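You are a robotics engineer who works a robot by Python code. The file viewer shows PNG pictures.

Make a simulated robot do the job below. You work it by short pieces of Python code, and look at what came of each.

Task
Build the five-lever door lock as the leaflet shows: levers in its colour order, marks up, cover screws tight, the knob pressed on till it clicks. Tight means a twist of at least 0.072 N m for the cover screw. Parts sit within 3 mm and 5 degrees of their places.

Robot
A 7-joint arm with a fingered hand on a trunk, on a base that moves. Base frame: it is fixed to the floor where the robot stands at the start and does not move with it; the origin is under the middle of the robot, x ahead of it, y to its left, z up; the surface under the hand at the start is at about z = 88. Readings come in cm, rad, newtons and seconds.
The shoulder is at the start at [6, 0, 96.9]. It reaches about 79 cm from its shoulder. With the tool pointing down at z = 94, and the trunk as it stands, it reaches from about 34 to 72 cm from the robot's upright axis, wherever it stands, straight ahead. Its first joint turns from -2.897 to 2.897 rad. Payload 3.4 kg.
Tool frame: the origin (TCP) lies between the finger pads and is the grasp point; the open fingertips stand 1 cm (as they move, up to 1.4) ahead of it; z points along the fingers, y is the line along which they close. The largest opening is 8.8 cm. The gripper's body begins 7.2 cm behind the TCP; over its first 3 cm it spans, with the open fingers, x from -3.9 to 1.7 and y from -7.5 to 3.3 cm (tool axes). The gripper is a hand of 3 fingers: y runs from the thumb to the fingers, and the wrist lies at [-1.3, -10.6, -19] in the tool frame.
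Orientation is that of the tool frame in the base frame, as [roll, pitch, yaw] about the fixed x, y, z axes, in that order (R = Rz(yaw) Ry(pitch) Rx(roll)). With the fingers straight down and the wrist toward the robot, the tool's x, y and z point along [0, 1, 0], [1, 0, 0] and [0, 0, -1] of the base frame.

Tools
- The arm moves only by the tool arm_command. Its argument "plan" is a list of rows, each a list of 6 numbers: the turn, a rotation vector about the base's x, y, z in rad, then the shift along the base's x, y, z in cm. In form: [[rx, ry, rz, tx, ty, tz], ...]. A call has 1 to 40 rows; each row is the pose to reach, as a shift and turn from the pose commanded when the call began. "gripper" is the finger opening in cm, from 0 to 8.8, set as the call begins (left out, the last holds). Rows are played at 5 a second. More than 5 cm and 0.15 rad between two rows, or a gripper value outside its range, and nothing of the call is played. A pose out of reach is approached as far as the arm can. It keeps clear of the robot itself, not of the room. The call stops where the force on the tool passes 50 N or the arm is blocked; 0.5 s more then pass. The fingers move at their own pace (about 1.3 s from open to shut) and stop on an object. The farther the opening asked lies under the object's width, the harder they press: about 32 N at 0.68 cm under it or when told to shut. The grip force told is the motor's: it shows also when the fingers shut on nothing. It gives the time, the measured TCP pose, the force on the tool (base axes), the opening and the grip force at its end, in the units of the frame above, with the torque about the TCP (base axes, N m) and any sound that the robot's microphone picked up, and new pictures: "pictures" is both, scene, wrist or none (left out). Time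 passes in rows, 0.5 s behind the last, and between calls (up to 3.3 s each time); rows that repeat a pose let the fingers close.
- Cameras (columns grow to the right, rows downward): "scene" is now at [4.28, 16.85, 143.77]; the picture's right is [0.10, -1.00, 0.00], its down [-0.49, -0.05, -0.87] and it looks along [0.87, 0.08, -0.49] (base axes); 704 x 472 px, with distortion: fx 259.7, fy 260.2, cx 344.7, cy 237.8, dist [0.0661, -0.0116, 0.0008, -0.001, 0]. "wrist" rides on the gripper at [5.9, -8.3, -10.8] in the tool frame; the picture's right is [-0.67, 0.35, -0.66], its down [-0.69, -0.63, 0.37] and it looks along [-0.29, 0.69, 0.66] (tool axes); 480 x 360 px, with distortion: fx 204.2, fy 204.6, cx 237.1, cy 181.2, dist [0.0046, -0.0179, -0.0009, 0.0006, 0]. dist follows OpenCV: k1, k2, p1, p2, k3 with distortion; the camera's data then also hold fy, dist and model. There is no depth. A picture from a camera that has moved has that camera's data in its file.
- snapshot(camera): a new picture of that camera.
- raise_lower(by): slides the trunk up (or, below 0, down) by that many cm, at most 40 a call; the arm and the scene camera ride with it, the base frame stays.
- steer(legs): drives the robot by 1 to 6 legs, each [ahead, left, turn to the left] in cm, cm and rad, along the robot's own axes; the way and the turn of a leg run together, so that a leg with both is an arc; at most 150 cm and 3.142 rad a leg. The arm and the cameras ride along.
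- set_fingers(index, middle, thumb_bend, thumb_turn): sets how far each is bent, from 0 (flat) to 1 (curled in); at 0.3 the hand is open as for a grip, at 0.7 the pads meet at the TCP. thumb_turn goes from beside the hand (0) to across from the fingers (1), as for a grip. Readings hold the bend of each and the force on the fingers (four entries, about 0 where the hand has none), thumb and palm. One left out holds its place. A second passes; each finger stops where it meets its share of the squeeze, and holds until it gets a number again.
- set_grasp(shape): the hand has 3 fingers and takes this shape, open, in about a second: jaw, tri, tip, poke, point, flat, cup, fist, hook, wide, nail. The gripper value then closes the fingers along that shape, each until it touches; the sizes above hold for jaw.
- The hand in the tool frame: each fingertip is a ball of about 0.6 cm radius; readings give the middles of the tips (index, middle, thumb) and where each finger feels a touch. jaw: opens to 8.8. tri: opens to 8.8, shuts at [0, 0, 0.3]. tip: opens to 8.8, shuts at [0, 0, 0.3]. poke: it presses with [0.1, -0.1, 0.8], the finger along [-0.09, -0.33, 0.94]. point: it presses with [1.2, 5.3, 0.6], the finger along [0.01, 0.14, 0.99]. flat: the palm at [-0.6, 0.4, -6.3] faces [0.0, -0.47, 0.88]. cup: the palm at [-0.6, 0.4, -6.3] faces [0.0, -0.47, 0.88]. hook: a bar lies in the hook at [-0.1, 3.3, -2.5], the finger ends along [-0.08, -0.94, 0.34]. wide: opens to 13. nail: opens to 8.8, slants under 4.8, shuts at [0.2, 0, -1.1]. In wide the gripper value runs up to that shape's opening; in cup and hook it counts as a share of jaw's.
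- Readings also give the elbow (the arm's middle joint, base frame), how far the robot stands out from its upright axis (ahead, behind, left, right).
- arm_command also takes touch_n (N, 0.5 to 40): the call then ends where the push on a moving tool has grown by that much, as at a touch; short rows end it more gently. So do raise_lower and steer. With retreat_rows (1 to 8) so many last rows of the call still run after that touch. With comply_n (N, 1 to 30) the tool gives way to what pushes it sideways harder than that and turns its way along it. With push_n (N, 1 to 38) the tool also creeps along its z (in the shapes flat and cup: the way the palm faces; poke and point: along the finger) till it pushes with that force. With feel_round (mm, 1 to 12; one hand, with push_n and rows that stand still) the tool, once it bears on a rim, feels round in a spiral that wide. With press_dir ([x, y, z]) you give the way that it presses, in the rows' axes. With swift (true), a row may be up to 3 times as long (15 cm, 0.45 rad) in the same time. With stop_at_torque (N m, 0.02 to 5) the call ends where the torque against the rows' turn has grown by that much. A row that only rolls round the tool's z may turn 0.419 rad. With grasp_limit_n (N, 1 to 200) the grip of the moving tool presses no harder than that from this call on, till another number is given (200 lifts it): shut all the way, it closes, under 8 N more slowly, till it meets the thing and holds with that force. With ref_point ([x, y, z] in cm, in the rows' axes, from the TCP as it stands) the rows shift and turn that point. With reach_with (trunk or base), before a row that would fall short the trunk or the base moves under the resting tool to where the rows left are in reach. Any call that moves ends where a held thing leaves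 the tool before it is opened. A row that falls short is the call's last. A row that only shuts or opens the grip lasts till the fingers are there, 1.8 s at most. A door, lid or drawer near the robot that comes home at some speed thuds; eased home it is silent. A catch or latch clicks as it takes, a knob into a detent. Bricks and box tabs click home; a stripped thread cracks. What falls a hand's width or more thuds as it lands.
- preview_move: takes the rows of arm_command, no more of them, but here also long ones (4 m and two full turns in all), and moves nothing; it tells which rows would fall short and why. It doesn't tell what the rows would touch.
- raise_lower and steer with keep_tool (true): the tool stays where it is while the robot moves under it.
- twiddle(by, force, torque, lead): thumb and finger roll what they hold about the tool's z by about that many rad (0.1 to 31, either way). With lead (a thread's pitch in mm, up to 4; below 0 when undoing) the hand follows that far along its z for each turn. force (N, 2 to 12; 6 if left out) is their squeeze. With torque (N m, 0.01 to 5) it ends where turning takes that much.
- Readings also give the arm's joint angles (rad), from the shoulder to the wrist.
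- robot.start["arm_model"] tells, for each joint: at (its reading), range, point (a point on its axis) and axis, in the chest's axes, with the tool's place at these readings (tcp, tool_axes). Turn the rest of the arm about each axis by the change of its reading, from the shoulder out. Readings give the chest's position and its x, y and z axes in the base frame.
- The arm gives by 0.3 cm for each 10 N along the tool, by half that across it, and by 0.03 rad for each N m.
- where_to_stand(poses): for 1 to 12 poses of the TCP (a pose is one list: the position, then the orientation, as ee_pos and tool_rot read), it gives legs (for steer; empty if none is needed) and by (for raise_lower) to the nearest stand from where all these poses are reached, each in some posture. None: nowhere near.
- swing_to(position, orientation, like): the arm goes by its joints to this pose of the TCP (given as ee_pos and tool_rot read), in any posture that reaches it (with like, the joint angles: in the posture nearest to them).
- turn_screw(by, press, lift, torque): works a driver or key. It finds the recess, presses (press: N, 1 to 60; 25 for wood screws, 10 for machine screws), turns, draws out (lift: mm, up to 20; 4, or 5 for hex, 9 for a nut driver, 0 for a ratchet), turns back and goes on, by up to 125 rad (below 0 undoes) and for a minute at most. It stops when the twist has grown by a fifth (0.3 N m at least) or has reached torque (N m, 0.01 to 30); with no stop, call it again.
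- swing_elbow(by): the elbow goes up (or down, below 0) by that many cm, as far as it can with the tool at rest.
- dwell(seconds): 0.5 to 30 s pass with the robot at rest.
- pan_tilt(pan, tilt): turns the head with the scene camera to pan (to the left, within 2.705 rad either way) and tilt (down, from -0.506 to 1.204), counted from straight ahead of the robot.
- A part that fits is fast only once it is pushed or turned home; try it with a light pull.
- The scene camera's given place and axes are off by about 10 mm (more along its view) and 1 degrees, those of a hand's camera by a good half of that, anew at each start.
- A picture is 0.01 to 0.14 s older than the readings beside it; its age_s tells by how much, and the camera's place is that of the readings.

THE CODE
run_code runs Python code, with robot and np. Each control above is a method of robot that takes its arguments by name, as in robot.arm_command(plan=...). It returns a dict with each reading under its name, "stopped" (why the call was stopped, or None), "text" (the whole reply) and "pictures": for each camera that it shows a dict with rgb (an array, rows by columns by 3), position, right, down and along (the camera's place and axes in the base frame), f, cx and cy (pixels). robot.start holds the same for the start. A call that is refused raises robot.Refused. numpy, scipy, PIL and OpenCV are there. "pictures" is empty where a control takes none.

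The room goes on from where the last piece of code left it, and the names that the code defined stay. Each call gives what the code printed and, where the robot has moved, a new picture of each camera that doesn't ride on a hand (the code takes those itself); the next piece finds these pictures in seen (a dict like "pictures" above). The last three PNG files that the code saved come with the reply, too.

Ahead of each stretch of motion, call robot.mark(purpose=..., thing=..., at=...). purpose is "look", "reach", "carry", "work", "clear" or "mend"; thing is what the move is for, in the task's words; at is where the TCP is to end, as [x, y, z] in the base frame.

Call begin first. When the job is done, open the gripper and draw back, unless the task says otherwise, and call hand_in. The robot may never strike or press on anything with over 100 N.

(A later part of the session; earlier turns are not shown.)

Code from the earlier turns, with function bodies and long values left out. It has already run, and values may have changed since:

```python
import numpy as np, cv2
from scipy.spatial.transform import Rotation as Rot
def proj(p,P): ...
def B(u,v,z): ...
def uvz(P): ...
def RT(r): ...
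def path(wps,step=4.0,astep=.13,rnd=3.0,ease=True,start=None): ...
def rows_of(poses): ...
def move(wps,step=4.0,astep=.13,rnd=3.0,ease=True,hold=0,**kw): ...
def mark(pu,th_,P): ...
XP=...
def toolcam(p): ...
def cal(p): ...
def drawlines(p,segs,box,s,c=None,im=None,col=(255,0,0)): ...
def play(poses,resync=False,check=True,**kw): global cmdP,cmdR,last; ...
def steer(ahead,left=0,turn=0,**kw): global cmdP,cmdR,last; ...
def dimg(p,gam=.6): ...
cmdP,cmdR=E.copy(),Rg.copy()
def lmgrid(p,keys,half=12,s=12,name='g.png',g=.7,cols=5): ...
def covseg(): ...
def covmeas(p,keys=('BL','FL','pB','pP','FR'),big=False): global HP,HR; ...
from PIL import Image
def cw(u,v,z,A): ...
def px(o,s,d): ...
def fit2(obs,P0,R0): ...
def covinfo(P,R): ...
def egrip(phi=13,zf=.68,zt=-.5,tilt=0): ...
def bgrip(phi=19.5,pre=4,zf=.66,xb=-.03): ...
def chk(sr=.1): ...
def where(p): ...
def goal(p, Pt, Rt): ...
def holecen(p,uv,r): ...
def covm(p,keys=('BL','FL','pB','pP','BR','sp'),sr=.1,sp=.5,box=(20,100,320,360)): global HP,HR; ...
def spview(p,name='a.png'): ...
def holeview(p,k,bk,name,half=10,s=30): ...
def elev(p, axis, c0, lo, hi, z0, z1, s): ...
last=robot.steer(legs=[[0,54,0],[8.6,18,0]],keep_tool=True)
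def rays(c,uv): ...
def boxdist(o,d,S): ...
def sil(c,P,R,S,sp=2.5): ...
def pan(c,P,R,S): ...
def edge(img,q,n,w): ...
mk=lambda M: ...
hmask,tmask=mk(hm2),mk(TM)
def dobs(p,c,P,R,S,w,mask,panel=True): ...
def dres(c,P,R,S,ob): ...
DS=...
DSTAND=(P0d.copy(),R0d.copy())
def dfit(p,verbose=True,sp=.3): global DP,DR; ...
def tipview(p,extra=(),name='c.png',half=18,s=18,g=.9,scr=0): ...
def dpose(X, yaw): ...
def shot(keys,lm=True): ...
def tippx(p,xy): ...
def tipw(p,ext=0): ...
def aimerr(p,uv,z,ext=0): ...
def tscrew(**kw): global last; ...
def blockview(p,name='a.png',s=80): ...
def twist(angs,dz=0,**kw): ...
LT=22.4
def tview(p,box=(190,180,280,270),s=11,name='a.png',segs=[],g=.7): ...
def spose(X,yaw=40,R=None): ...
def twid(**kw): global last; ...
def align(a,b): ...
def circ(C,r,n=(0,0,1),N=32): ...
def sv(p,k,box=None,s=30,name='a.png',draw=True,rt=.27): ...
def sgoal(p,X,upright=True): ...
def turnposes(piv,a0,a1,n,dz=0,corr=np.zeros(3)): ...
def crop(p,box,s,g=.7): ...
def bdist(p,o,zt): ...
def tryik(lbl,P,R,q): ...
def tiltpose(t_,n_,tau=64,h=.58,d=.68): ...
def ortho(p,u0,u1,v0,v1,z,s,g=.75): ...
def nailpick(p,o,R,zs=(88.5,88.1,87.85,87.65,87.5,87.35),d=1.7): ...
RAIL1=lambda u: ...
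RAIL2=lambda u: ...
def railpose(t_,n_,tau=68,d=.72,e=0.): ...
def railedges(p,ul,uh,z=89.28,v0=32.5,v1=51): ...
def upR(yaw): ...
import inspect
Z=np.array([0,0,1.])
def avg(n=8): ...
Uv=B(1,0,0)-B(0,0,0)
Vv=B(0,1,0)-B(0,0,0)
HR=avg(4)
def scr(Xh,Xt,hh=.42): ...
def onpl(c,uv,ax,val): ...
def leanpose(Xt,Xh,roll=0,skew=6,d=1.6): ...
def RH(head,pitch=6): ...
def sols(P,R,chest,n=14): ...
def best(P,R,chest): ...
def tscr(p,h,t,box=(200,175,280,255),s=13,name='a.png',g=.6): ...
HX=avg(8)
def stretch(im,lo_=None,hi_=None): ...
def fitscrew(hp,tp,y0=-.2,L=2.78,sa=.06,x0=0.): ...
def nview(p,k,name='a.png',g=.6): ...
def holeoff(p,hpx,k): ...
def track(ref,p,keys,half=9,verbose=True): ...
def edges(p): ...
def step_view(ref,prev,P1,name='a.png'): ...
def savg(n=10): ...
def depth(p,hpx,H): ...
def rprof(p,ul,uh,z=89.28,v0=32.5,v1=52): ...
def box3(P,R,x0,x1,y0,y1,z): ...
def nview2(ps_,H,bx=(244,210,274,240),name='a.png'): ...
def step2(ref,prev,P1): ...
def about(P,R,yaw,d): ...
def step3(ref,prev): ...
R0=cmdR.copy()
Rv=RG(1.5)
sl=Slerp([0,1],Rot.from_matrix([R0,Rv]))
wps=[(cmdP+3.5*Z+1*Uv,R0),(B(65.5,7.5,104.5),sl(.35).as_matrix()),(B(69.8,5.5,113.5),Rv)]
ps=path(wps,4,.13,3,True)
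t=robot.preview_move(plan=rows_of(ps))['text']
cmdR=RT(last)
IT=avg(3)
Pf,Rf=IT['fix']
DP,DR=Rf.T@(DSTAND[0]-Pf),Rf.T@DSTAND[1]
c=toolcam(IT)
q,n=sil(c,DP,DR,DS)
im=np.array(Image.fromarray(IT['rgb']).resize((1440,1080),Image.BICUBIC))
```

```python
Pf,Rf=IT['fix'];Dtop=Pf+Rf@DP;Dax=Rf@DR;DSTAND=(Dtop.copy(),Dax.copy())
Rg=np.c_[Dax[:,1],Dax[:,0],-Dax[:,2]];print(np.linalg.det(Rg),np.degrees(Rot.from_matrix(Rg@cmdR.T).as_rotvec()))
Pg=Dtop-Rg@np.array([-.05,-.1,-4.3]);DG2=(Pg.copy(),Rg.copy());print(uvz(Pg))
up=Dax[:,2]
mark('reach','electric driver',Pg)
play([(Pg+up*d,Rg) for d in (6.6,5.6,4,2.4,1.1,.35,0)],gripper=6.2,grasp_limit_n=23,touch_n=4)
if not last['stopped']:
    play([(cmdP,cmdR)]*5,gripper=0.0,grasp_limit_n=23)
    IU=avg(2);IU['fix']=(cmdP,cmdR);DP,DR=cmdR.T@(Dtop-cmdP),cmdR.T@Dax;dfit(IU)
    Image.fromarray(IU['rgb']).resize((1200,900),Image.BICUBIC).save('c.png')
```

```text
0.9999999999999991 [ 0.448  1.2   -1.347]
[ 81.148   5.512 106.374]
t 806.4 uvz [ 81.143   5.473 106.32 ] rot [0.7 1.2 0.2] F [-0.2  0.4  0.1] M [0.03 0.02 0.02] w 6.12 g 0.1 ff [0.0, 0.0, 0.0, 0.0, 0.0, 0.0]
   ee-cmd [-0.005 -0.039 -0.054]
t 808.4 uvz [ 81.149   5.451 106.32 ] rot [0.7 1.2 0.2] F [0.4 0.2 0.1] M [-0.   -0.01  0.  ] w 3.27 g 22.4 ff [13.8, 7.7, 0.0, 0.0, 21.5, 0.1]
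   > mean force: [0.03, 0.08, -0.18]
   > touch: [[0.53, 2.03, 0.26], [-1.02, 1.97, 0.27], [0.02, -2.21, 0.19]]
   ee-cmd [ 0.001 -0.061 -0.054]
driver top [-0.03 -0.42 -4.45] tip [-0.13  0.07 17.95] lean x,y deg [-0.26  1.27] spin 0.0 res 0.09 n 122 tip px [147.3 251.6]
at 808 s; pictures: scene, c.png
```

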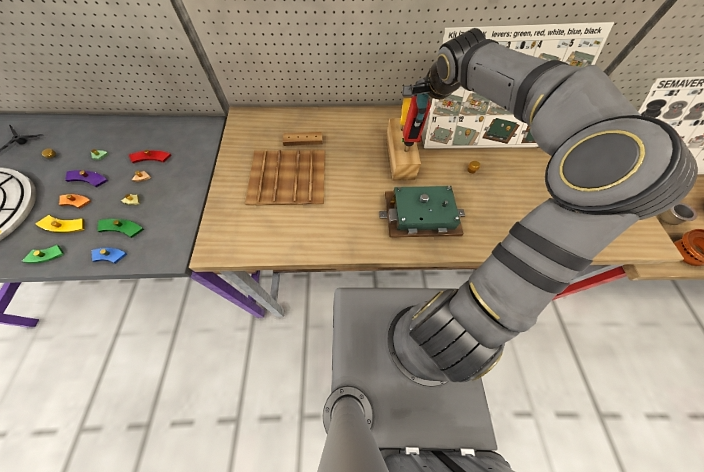

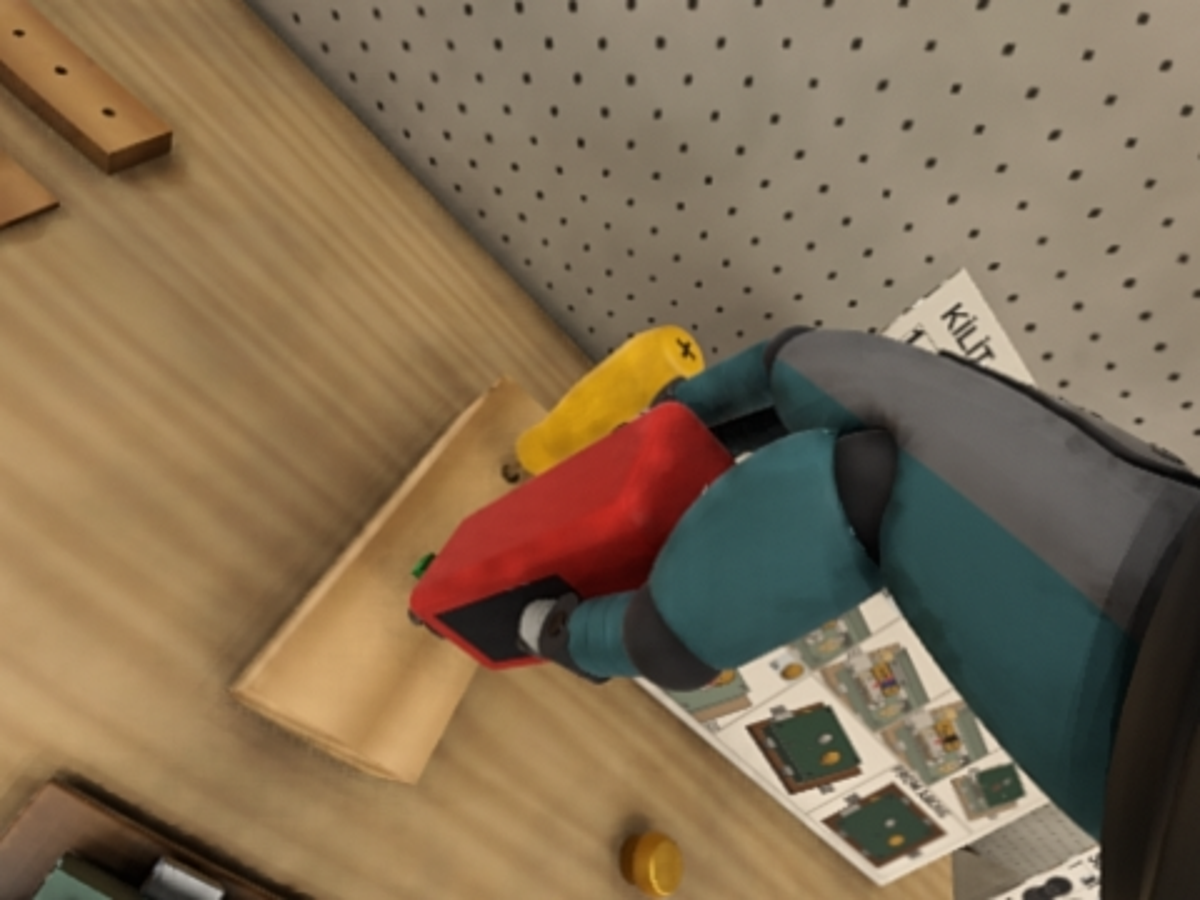

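```python
up=cmdR@DR[:,2];print(uvz(up));P1=cmdP.copy()
ps=[(P1+up*d,cmdR) for d in (.4,1.3,2.8,4.5,6.2,7.3,7.7)]
mark('carry','electric driver',ps[-1][0]);play(ps)
IV=shot(['stH','stFRt','cBL','kBL','kBR','kbt']);tipview(IV,name='c.png')
# leaflet rectified from the close picture
L=np.array([XP[k] for k in XP if k.startswith('lf') and k not in('lf22',)]);m=L.mean(0);n_=np.linalg.svd(L-m)[2][2];e1=-Vv-n_*(-Vv@n_);e1/=np.linalg.norm(e1);e2=np.cross(n_,e1);e2*=np.sign(e2[2])
p=HR;c=cal(p);s=50;O=XP['leafBL'];O=O-n_*((O-m)@n_)
xs=np.arange(0,22*s)/s;ys=11-np.arange(0,11*s)/s;Q=O+xs[None,:,None]*e1+ys[:,None,None]*e2
ims=[]
for p in (HX,IT):
    uv=proj(cal(p),Q.reshape(-1,3)).reshape(len(ys),len(xs),2).astype(np.float32);ims.append(cv2.remap(p['rgb'],uv[...,0],uv[...,1],cv2.INTER_CUBIC))
Image.fromarray(np.vstack(ims)).save('a.png')
```

```text
[-0.002 -0.009  1.   ]
t 810.4 uvz [ 81.068   5.567 113.98 ] rot [0.7 1.2 0.2] F [ 0.   0.7 -2.7] M [-0.   -0.01  0.  ] w 3.26 g 23.3 ff [13.8, 7.7, 0.0, 0.0, 21.5, 0.0]
   > touch: [[0.43, 1.98, 0.31], [-1.01, 2.06, 0.33], [0.03, -2.25, 0.21]]
   ee-cmd [-0.061  0.125 -0.093]
driver top [-0.04 -0.46 -4.42] tip [-0.08  0.13 17.97] lean x,y deg [-0.1   1.52] spin 0.3 res 0.07 n 119 tip px [147.2 251. ]
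at 810 s; pictures: scene, g.png, c.png, a.png
```

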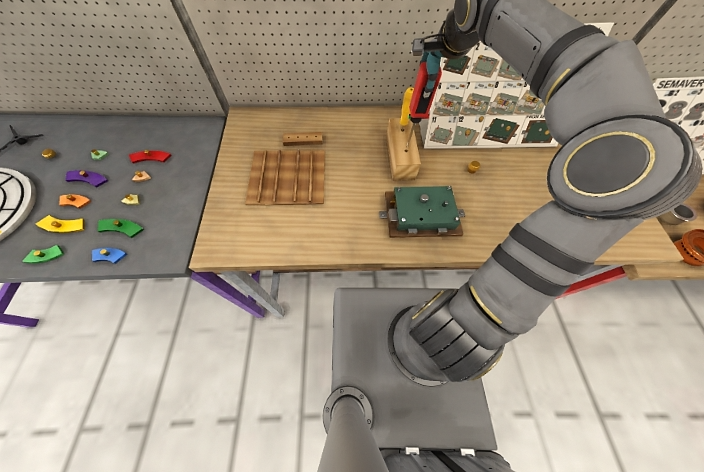

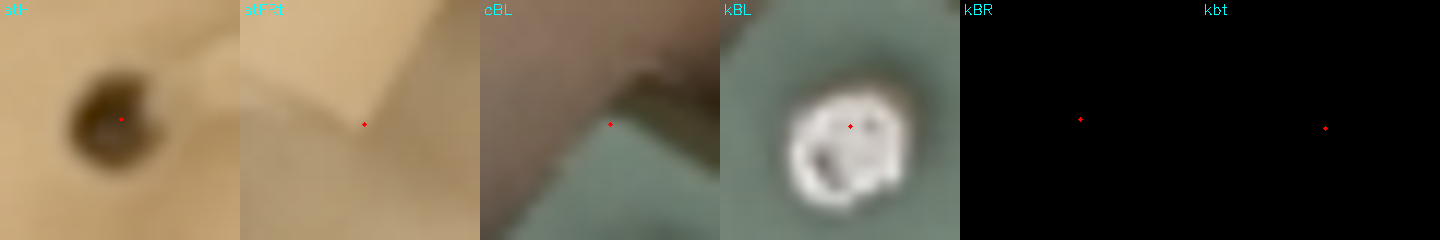

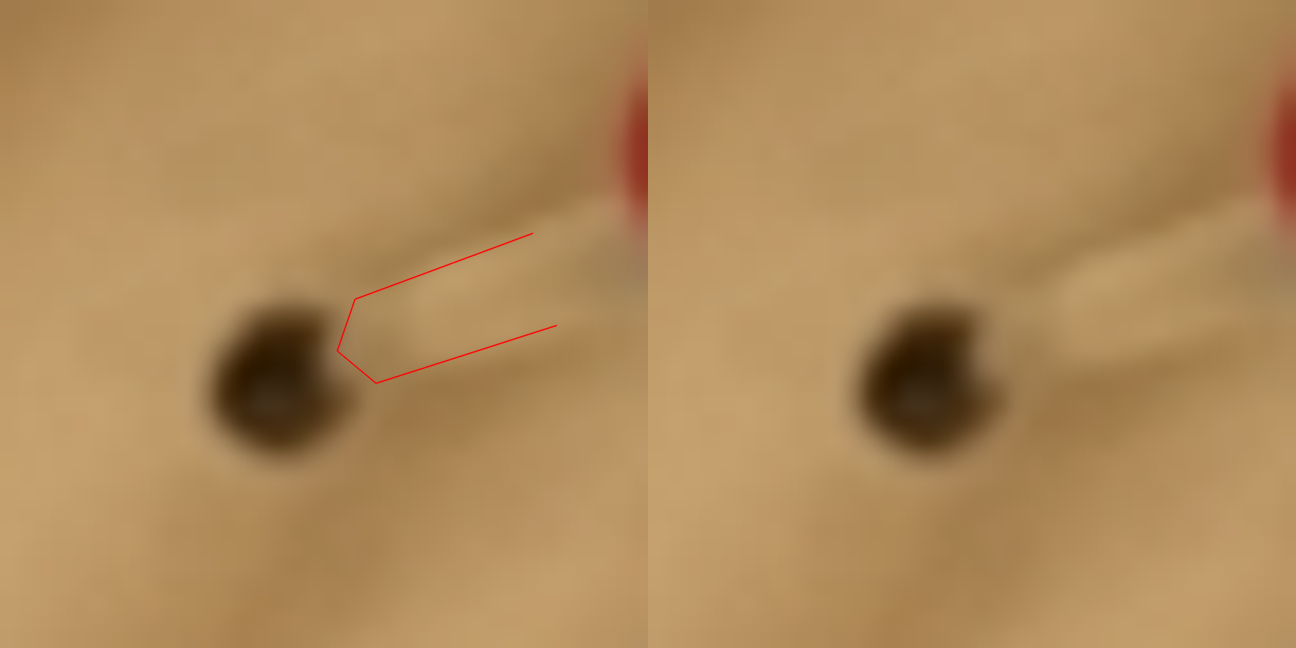

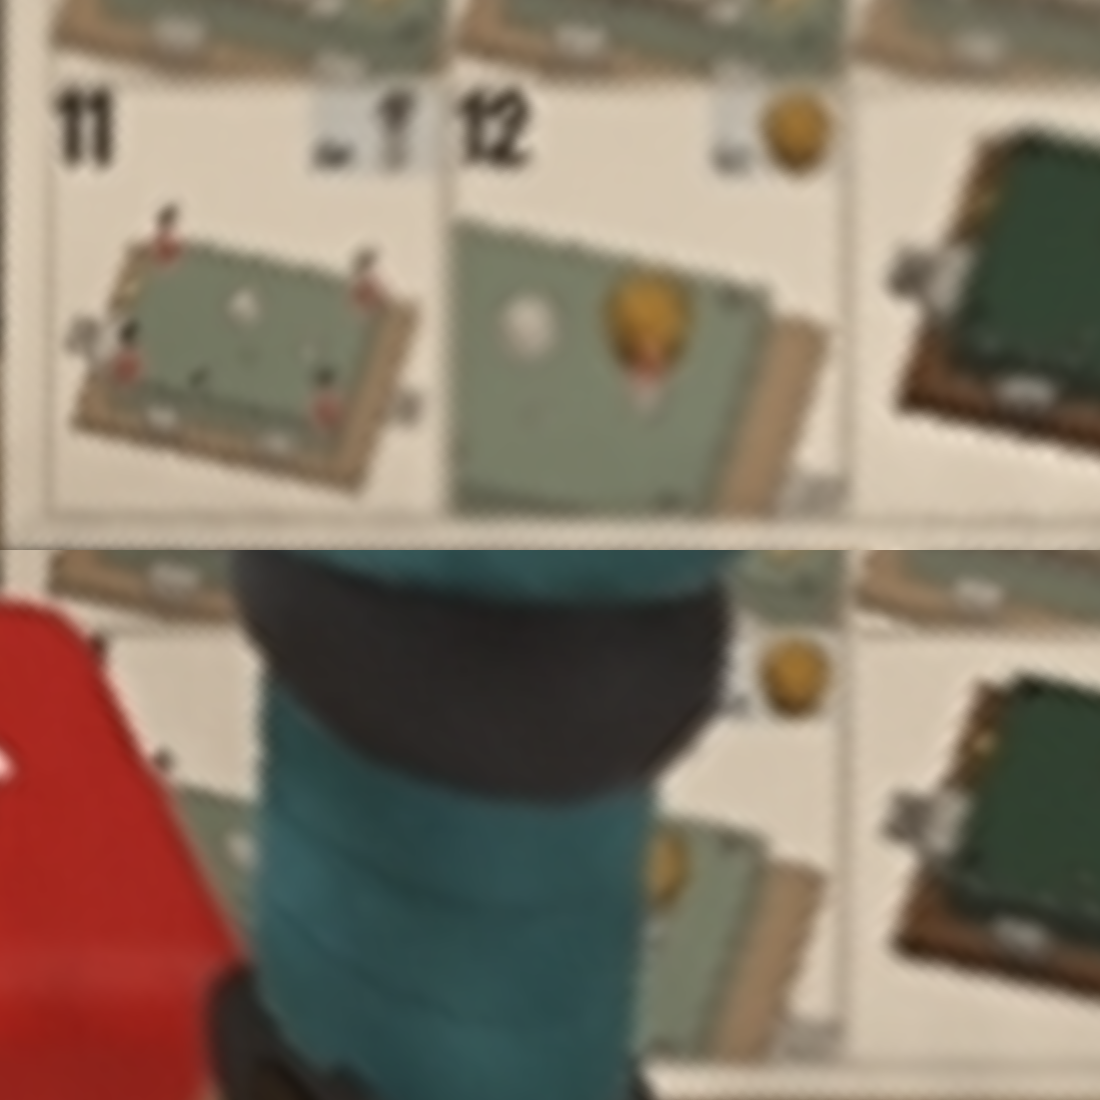

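```python
HT_=93.9
def headpt(k): return np.array([XP[k][0],XP[k][1],HT_])
Pa,Ra=dpose(headpt('kBL')+2.3*Z,1.5);Pb,_=dpose(headpt('kBL')+.9*Z,1.5)
mark('reach','cover screw',Pb)
move([(cmdP+.4*Z-2*Uv,Ra),(Pa,Ra),(Pb,Ra)],rnd=1.2)
def dshot(k,keys=('kbt','pinP','kpB','cBL','tabL','post')):
    p=avg(4);p['fix']=((p['ee']+cmdP)/2,cmdR);dfit(p);lmgrid(p,keys,cols=len(keys),half=10,s=12);tipview(p,extra=[(headpt(k),.46)],half=14,s=24,g=.7);return p
IW=dshot('kBL');print(IW['_t'],proj(cal(IW),headpt('kBL')))
```

```text
t 812.6 uvz [ 68.422   8.823 112.61 ] rot [0.2 1.4 1.7] F [-0.8 -0.1 -2.9] M [ 0.01 -0.02 -0.01] w 3.25 g 22.9 ff [14.0, 7.4, 0.0, 0.0, 21.0, 0.1]
   > touch: [[0.58, 1.98, 0.31], [-0.83, 2.03, 0.37], [0.02, -2.17, 0.16]]
   ee-cmd [ 0.039  0.059 -0.155]
driver top [-0.03 -0.5  -4.45] tip [ 0.18  0.16 17.94] lean x,y deg [0.55 1.68] spin 0.1 res 0.06 n 122 tip px [145.8 249.6]
((np.int64(131), np.int64(235)), 24, 672) [145.233 251.978]
at 813 s; pictures: scene, g.png, c.png
```

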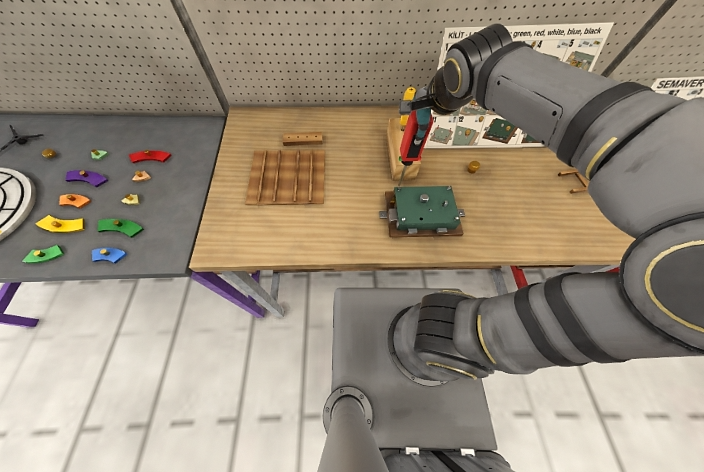

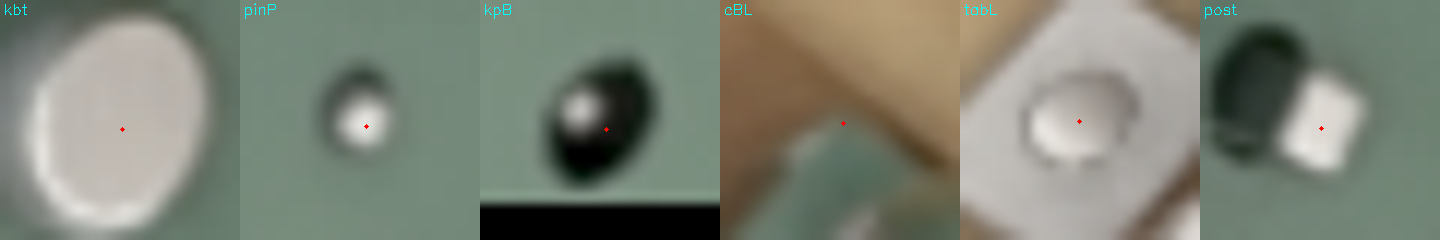

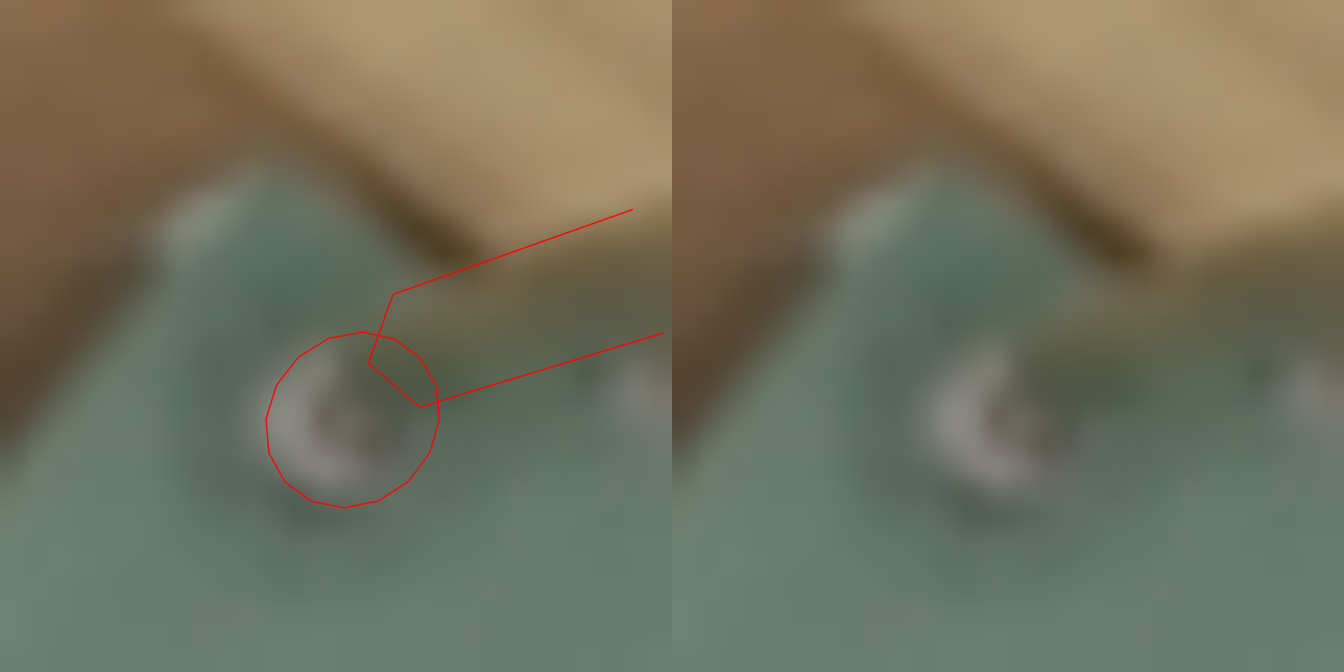

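```python
e=aimerr(IW,tippx(IW,(338,415)),HT_)
P1=cmdP.copy();d=-e+np.array([0,0,.6]);print(uvz(d))
play([(P1+d*.6,cmdR),(P1+d,cmdR)],touch_n=3)
IX=dshot('kBL');print(IX['_t'],proj(cal(IX),headpt('kBL')))
SF=savg(3);cS=cal(SF);T=tipw(IX);uv=proj(cS,T).astype(int);b=(uv[0]-14,uv[1]-16,uv[0]+14,uv[1]+14)
Image.fromarray(np.hstack([drawlines(dimg(SF,.9),[(T,T+Z*4)]+circ(headpt('kBL'),.46),b,22,c=cS),crop(SF,b,22,.9)])).save('a.png')
```

```text
tip [68.076  8.996 94.748] target [68.006  8.789 93.9  ] tip-target [0.07  0.207 0.848] driver lean uv deg [0.1 0.7]
[-0.07  -0.207 -0.248]
t 813.4 uvz [ 68.208   8.475 112.33 ] rot [0.2 1.4 1.7] F [-0.5  0.6 -3.5] M [-0.01  0.    0.01] w 3.25 g 22.7 ff [13.9, 7.3, 0.0, 0.0, 21.1, 0.0]
   > touch: [[0.53, 1.96, 0.27], [-0.85, 2.04, 0.24], [-0.01, -2.18, 0.11]]
   ee-cmd [-0.104 -0.082 -0.186]
driver top [-0.02 -0.5  -4.44] tip [ 0.13  0.15 17.95] lean x,y deg [0.39 1.65] spin -0.0 res 0.07 n 122 tip px [146.1 249.9]
((np.int64(132), np.int64(235)), 24, 672) [144.964 249.544]
at 813 s; pictures: scene, g.png, c.png, a.png
```

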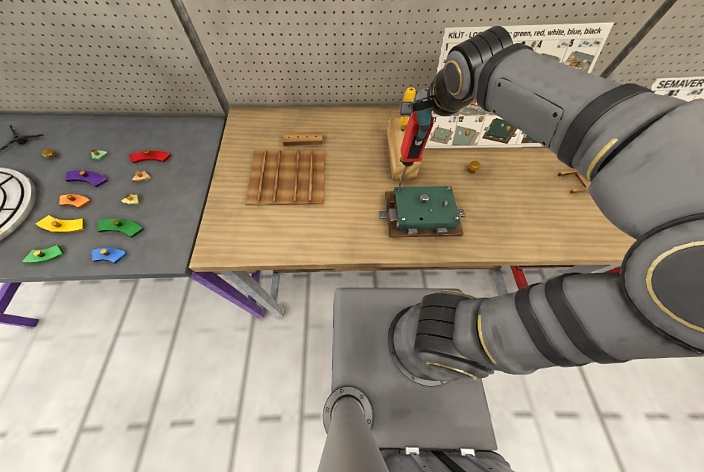

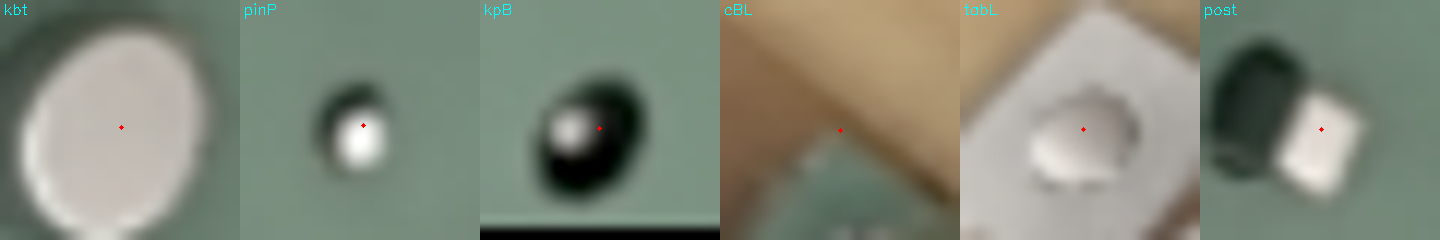

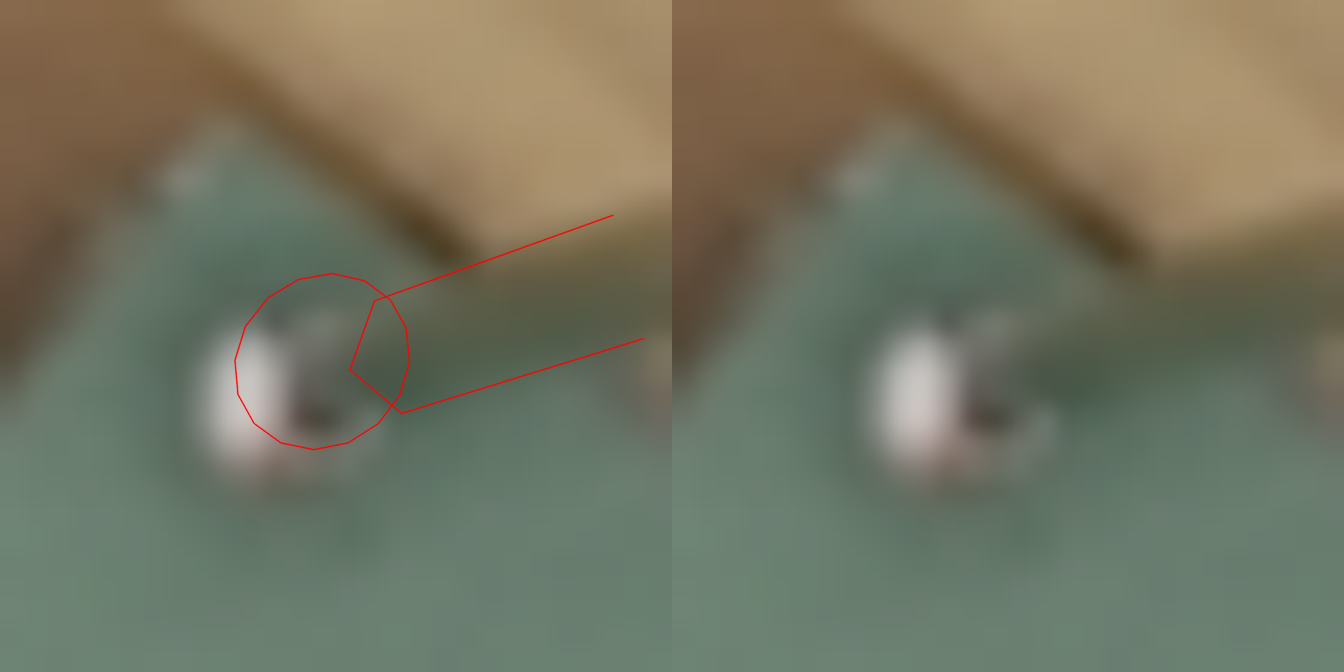

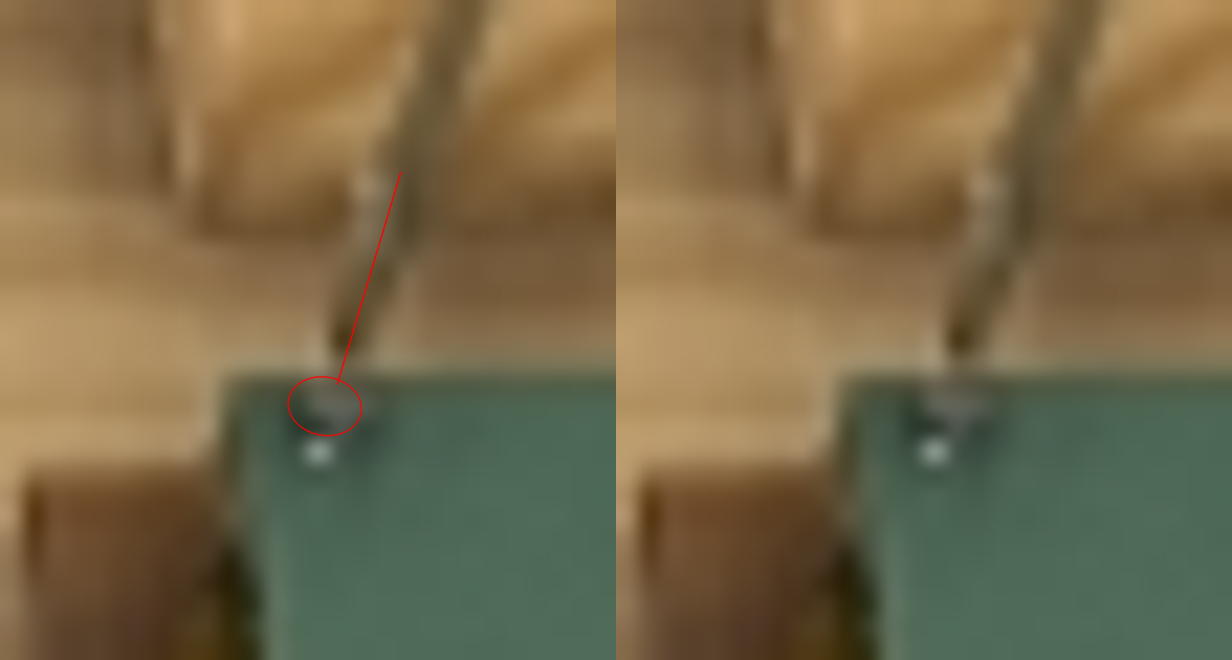

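```python
e=aimerr(IX,tippx(IX,(295,400)),HT_)
if np.linalg.norm(e[:2])<.15:
    mark('work','cover screw',cmdP-1.2*Z)
    t0=last['time_s'];tscrew(by=60,press=10,lift=6)
    print(last['text'])
    IY=dshot('kBL')
    SF=savg(3);Image.fromarray(crop(SF,(385,165,425,205),22,.9)).save('a.png')
```

```text
tip [67.928  8.671 94.476] target [67.797  8.693 93.9  ] tip-target [ 0.131 -0.022  0.576] driver lean uv deg [0.1 0.5]
t 864.2 uvz [ 68.41    8.815 110.21 ] rot [-0.3  1.4  2.2] F [-0.7  1.1 -5.1] M [0.04 0.07 0.12] w 3.11 g 23.1 ff [14.1, 9.3, 0.0, 0.0, 23.5, 0.0]
   > touch: [[0.56, 1.84, 0.3], [-0.95, 2.36, 0.48], [-0.49, -2.18, 0.22]]
   > turned: 0.0
   > stopped: the bit climbs out: the screw is home, or wants a harder push
TEXT: ['finger forces: [14.1, 9.3, 0.0, 0.0, 23.5, 0.0]', 'fingertips: [[0.58, 2.05, 0.34], [-0.97, 2.57, 0.4], [-0.62, -2.52, 0.17]]', 'touch: [[0.56, 1.84, 0.3], [-0.95, 2.36, 0.48], [-0.49, -2.18, 0.22]]', 'turned: 0.0', 'stopped: the bit climbs out: the screw is home, or wants a harder push']
time_s: 864.2
ee_pos: [65.84, 20.56, 110.21]
tool_rot: [-3.117, 0.005, 1.783]
ft_force: [-0.9, 1.0, -5.1]
wrist_torque: [0.03, 0.08, 0.12]
width: 3.11
grip_force: 23.1
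shape: jaw
bend: [0.56, 0.52, 0.6, 1.0]
finger forces: [14.1, 9.3, 0.0, 0.0, 23.5, 0.0]
fingertips: [[0.58, 2.05, 0.34], [-0.97, 2.57, 0.4], [-0.62, -2.52, 0.17]]
touch: [[0.56, 1.84, 0.3], [-0.95, 2.36, 0.48], [-0.49, -2.18, 0.22]]
joint angles: [1.838, 0.377, 2.016, 2.059, -0.609, 0.682, 0.419]
elbow: [28.29, 4.14, 135.54]
trunk travel left (down, up): [-58.2, 0.8]
robot x, y, heading: [20.29, 11.36, 0.167]
stands out: [51.9, 27.5, 27.5, 27.0]
chest position: [20.39, 11.6, 110.9]
chest axes: [[0.9858, 0.1678, 0.0002], [-0.1678, 0.9858, -0.0004], [-0.0002, 0.0004, 1.0]]
head pan, tilt: [0.002, 1.1]
turned: 0.0
stopped: the bit climbs out: the screw is home, or wants a harder push
driver top [-0.01 -0.45 -4.99] tip [-0.16  0.1  17.4 ] lean x,y deg [-0.38  1.41] spin 14.9 res 0.12 n 107 tip px [149.1 251. ]
at 864 s; pictures: scene, g.png, c.png, a.png
```

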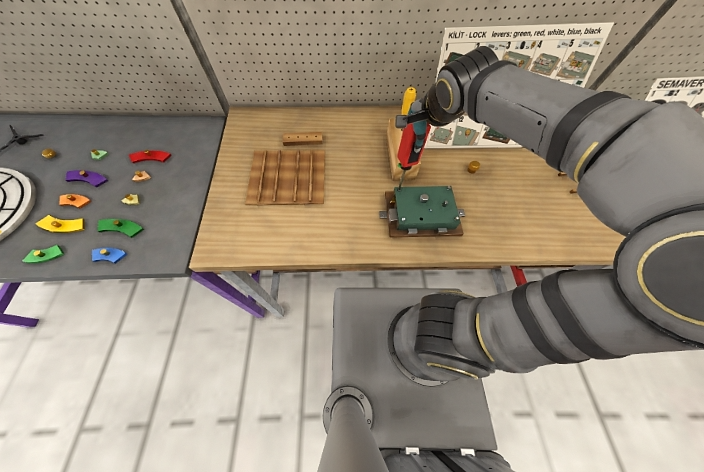

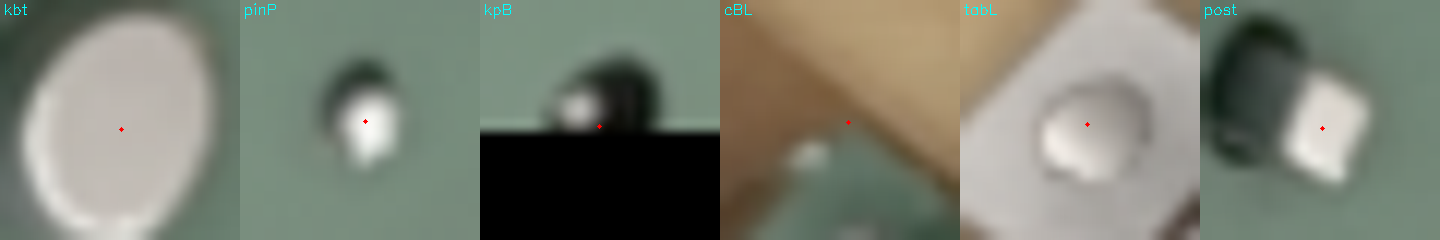

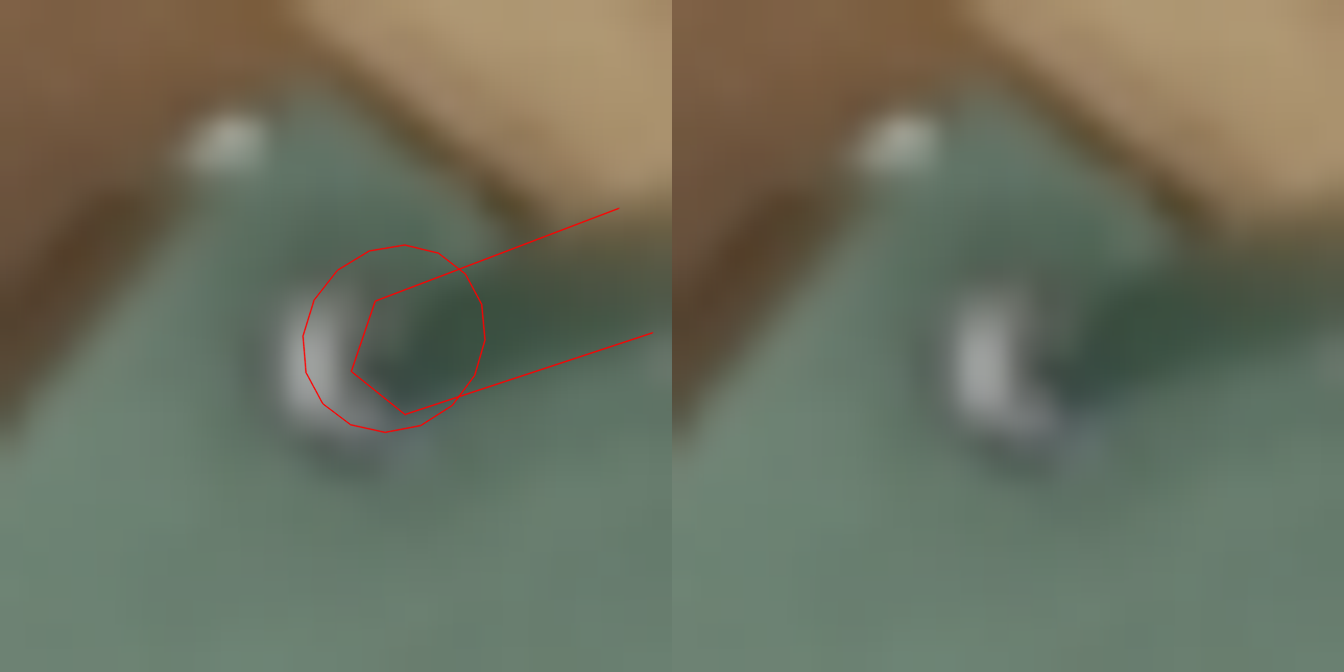

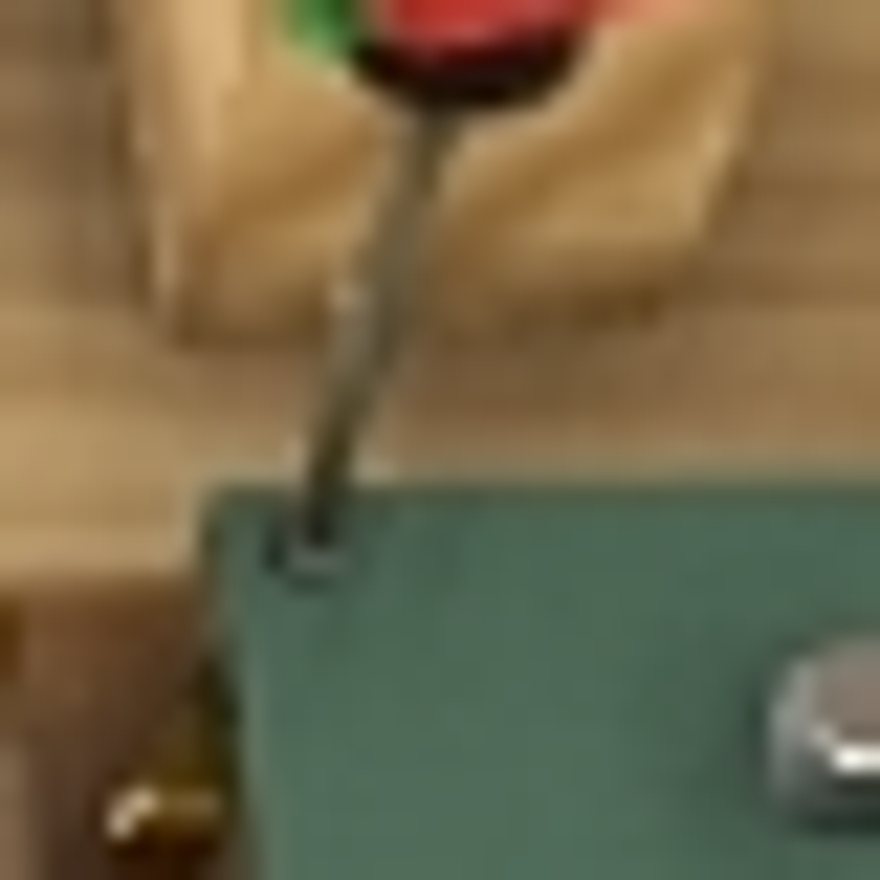

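```python
r=robot.dwell(seconds=.5);last=r;print(r['wrist_torque'],r['ft_force'],[l for l in r['text'].split('\n') if 'mean' in l])
T=cmdP+cmdR@(DP-LT*DR[:,2]);ps=[]
for a,z in [(3,0),(6,.1),(8,.4),(8,.9),(8,1.6),(8,2.3)]:
    D=Rot.from_rotvec(Z*np.radians(a)).as_matrix();ps.append((T+D@(cmdP-T)+Z*z,D@cmdR))
mark('clear','cover screw',ps[-1][0]);play(ps)
IZ=dshot('kBL');print(IZ['tips'])
SF=savg(3);Image.fromarray(crop(SF,(385,165,465,235),12,.9)).save('a.png')
```

```text
[0.0, 0.06, 0.02] [-0.6, 0.6, -2.9] ['mean force: [-0.44, -0.12, -4.29]']
t 866.4 uvz [ 68.314   8.964 112.82 ] rot [-0.6  1.4 10. ] F [ 0.2 -1.5 -2.7] M [-0.03  0.02  0.01] w 3.11 g 23.0 ff [12.6, 8.8, 0.0, 0.1, 21.4, 0.0]
   > touch: [[0.67, 1.89, 0.21], [-0.99, 2.19, 0.42], [-0.62, -2.18, 0.15]]
   ee-cmd [-0.057  0.107  0.31 ]
driver top [ 0.1  -0.59 -5.04] tip [-0.42  0.29 17.33] lean x,y deg [-1.33  2.24] spin 13.4 res 0.11 n 110 tip px [151.9 250.8]
[[ 0.58  2.14  0.26]
 [-0.97  2.52  0.38]
 [-0.66 -2.55  0.25]]
at 866 s; pictures: scene, g.png, c.png, a.png
```

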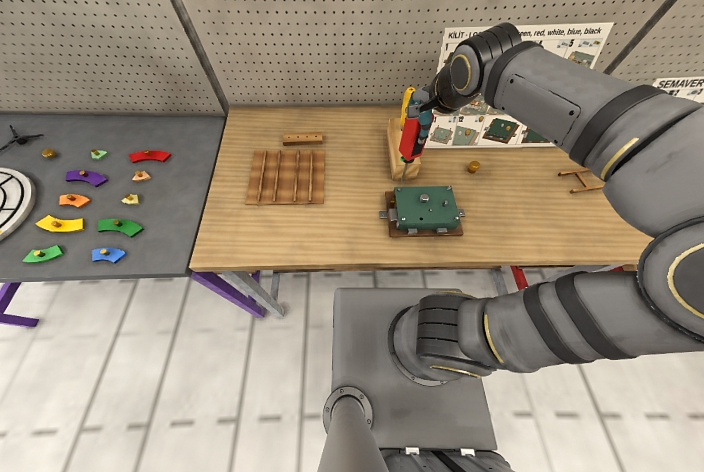

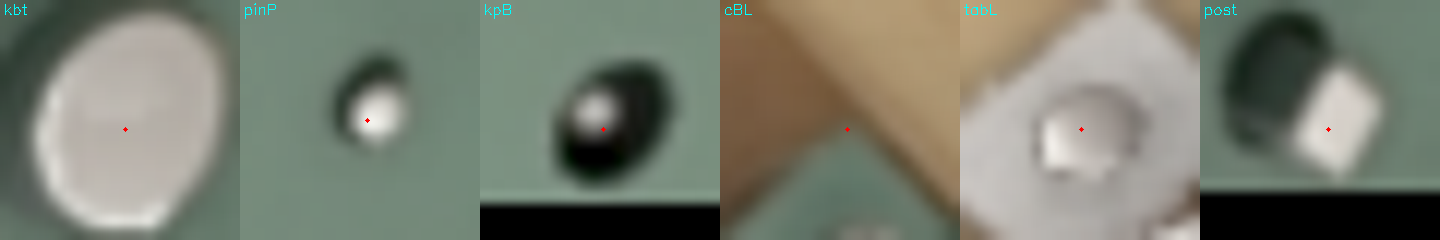

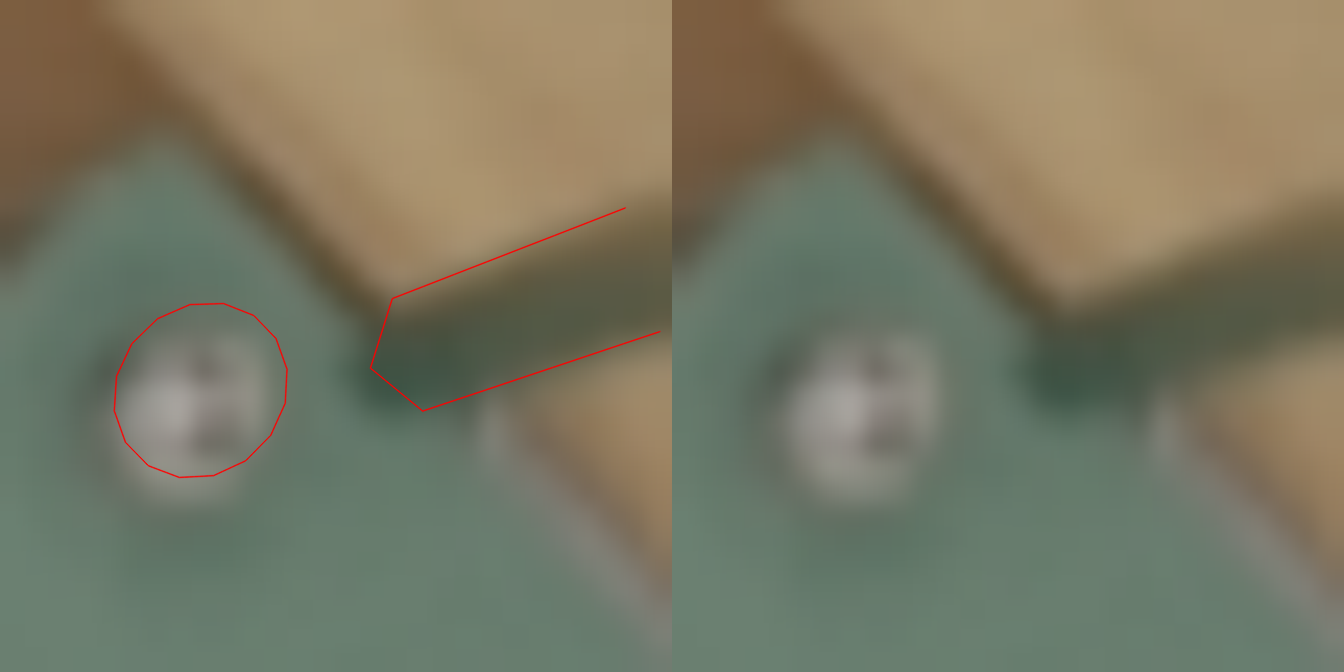

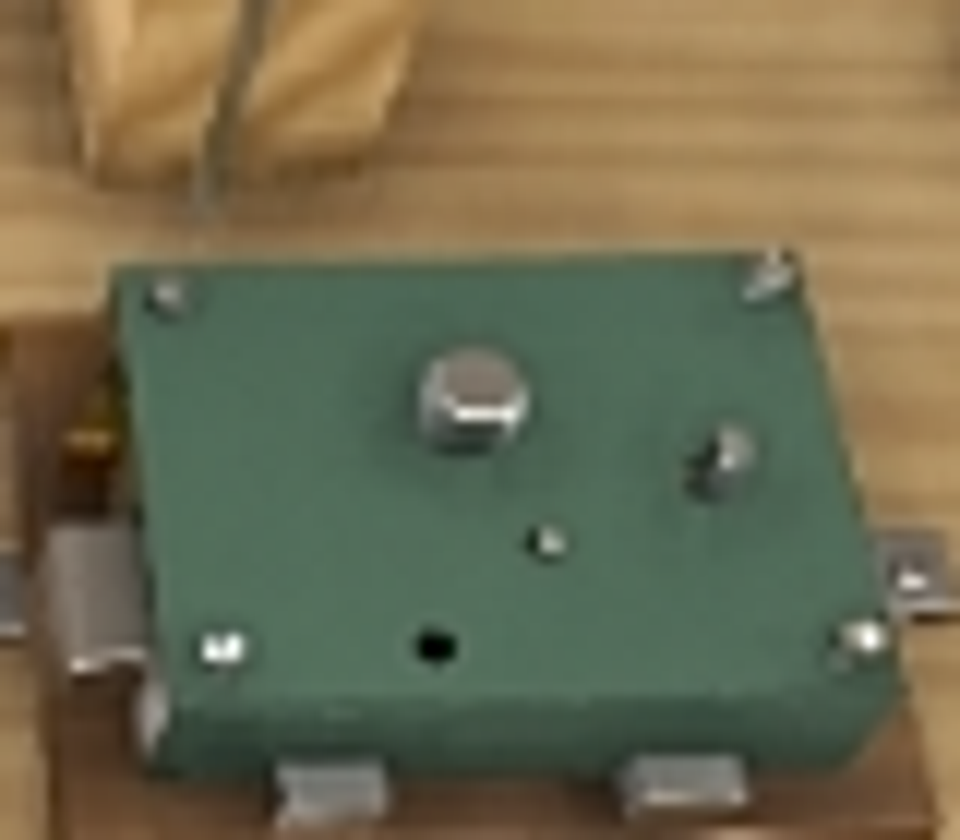

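```python
Pa,Ra=dpose(headpt('kFL')+1.3*Z,1.5)
mark('reach','cover screw',Pa)
ps=path([(Pa,Ra)],2.5,.1,1,True);n=len(ps)
play(ps,gripper=0.0,grasp_limit_n=12)
JA=dshot('kFL',('kbt','pinP','kBL','cBL','tabL','c1a'));print(JA['tips'],last['joint angles'])
```

```text
t 868.0 uvz [ 58.219   8.835 112.62 ] rot [1.4 1.9 1.4] F [ 0.1  0.3 -3.2] M [ 0.    0.02 -0.05] w 3.4 g 12.0 ff [6.2, 5.4, 0.0, 0.0, 11.6, 0.0]
   > touch: [[0.42, 1.82, 0.37], [-0.96, 2.23, 0.39], [-0.53, -2.23, 0.24]]
   ee-cmd [-0.199  0.273  0.085]
driver top [ 0.19 -0.55 -4.95] tip [-0.85  0.21 17.41] lean x,y deg [-2.65  1.94] spin 13.1 res 0.09 n 112 tip px [153.9 253.4]
[[ 0.65  2.21  0.36]
 [-0.97  2.52  0.38]
 [-0.61 -2.68  0.2 ]] [2.204, 0.77, 2.505, 2.327, -0.728, 0.937, 0.574]
at 868 s; pictures: scene, g.png, c.png
```

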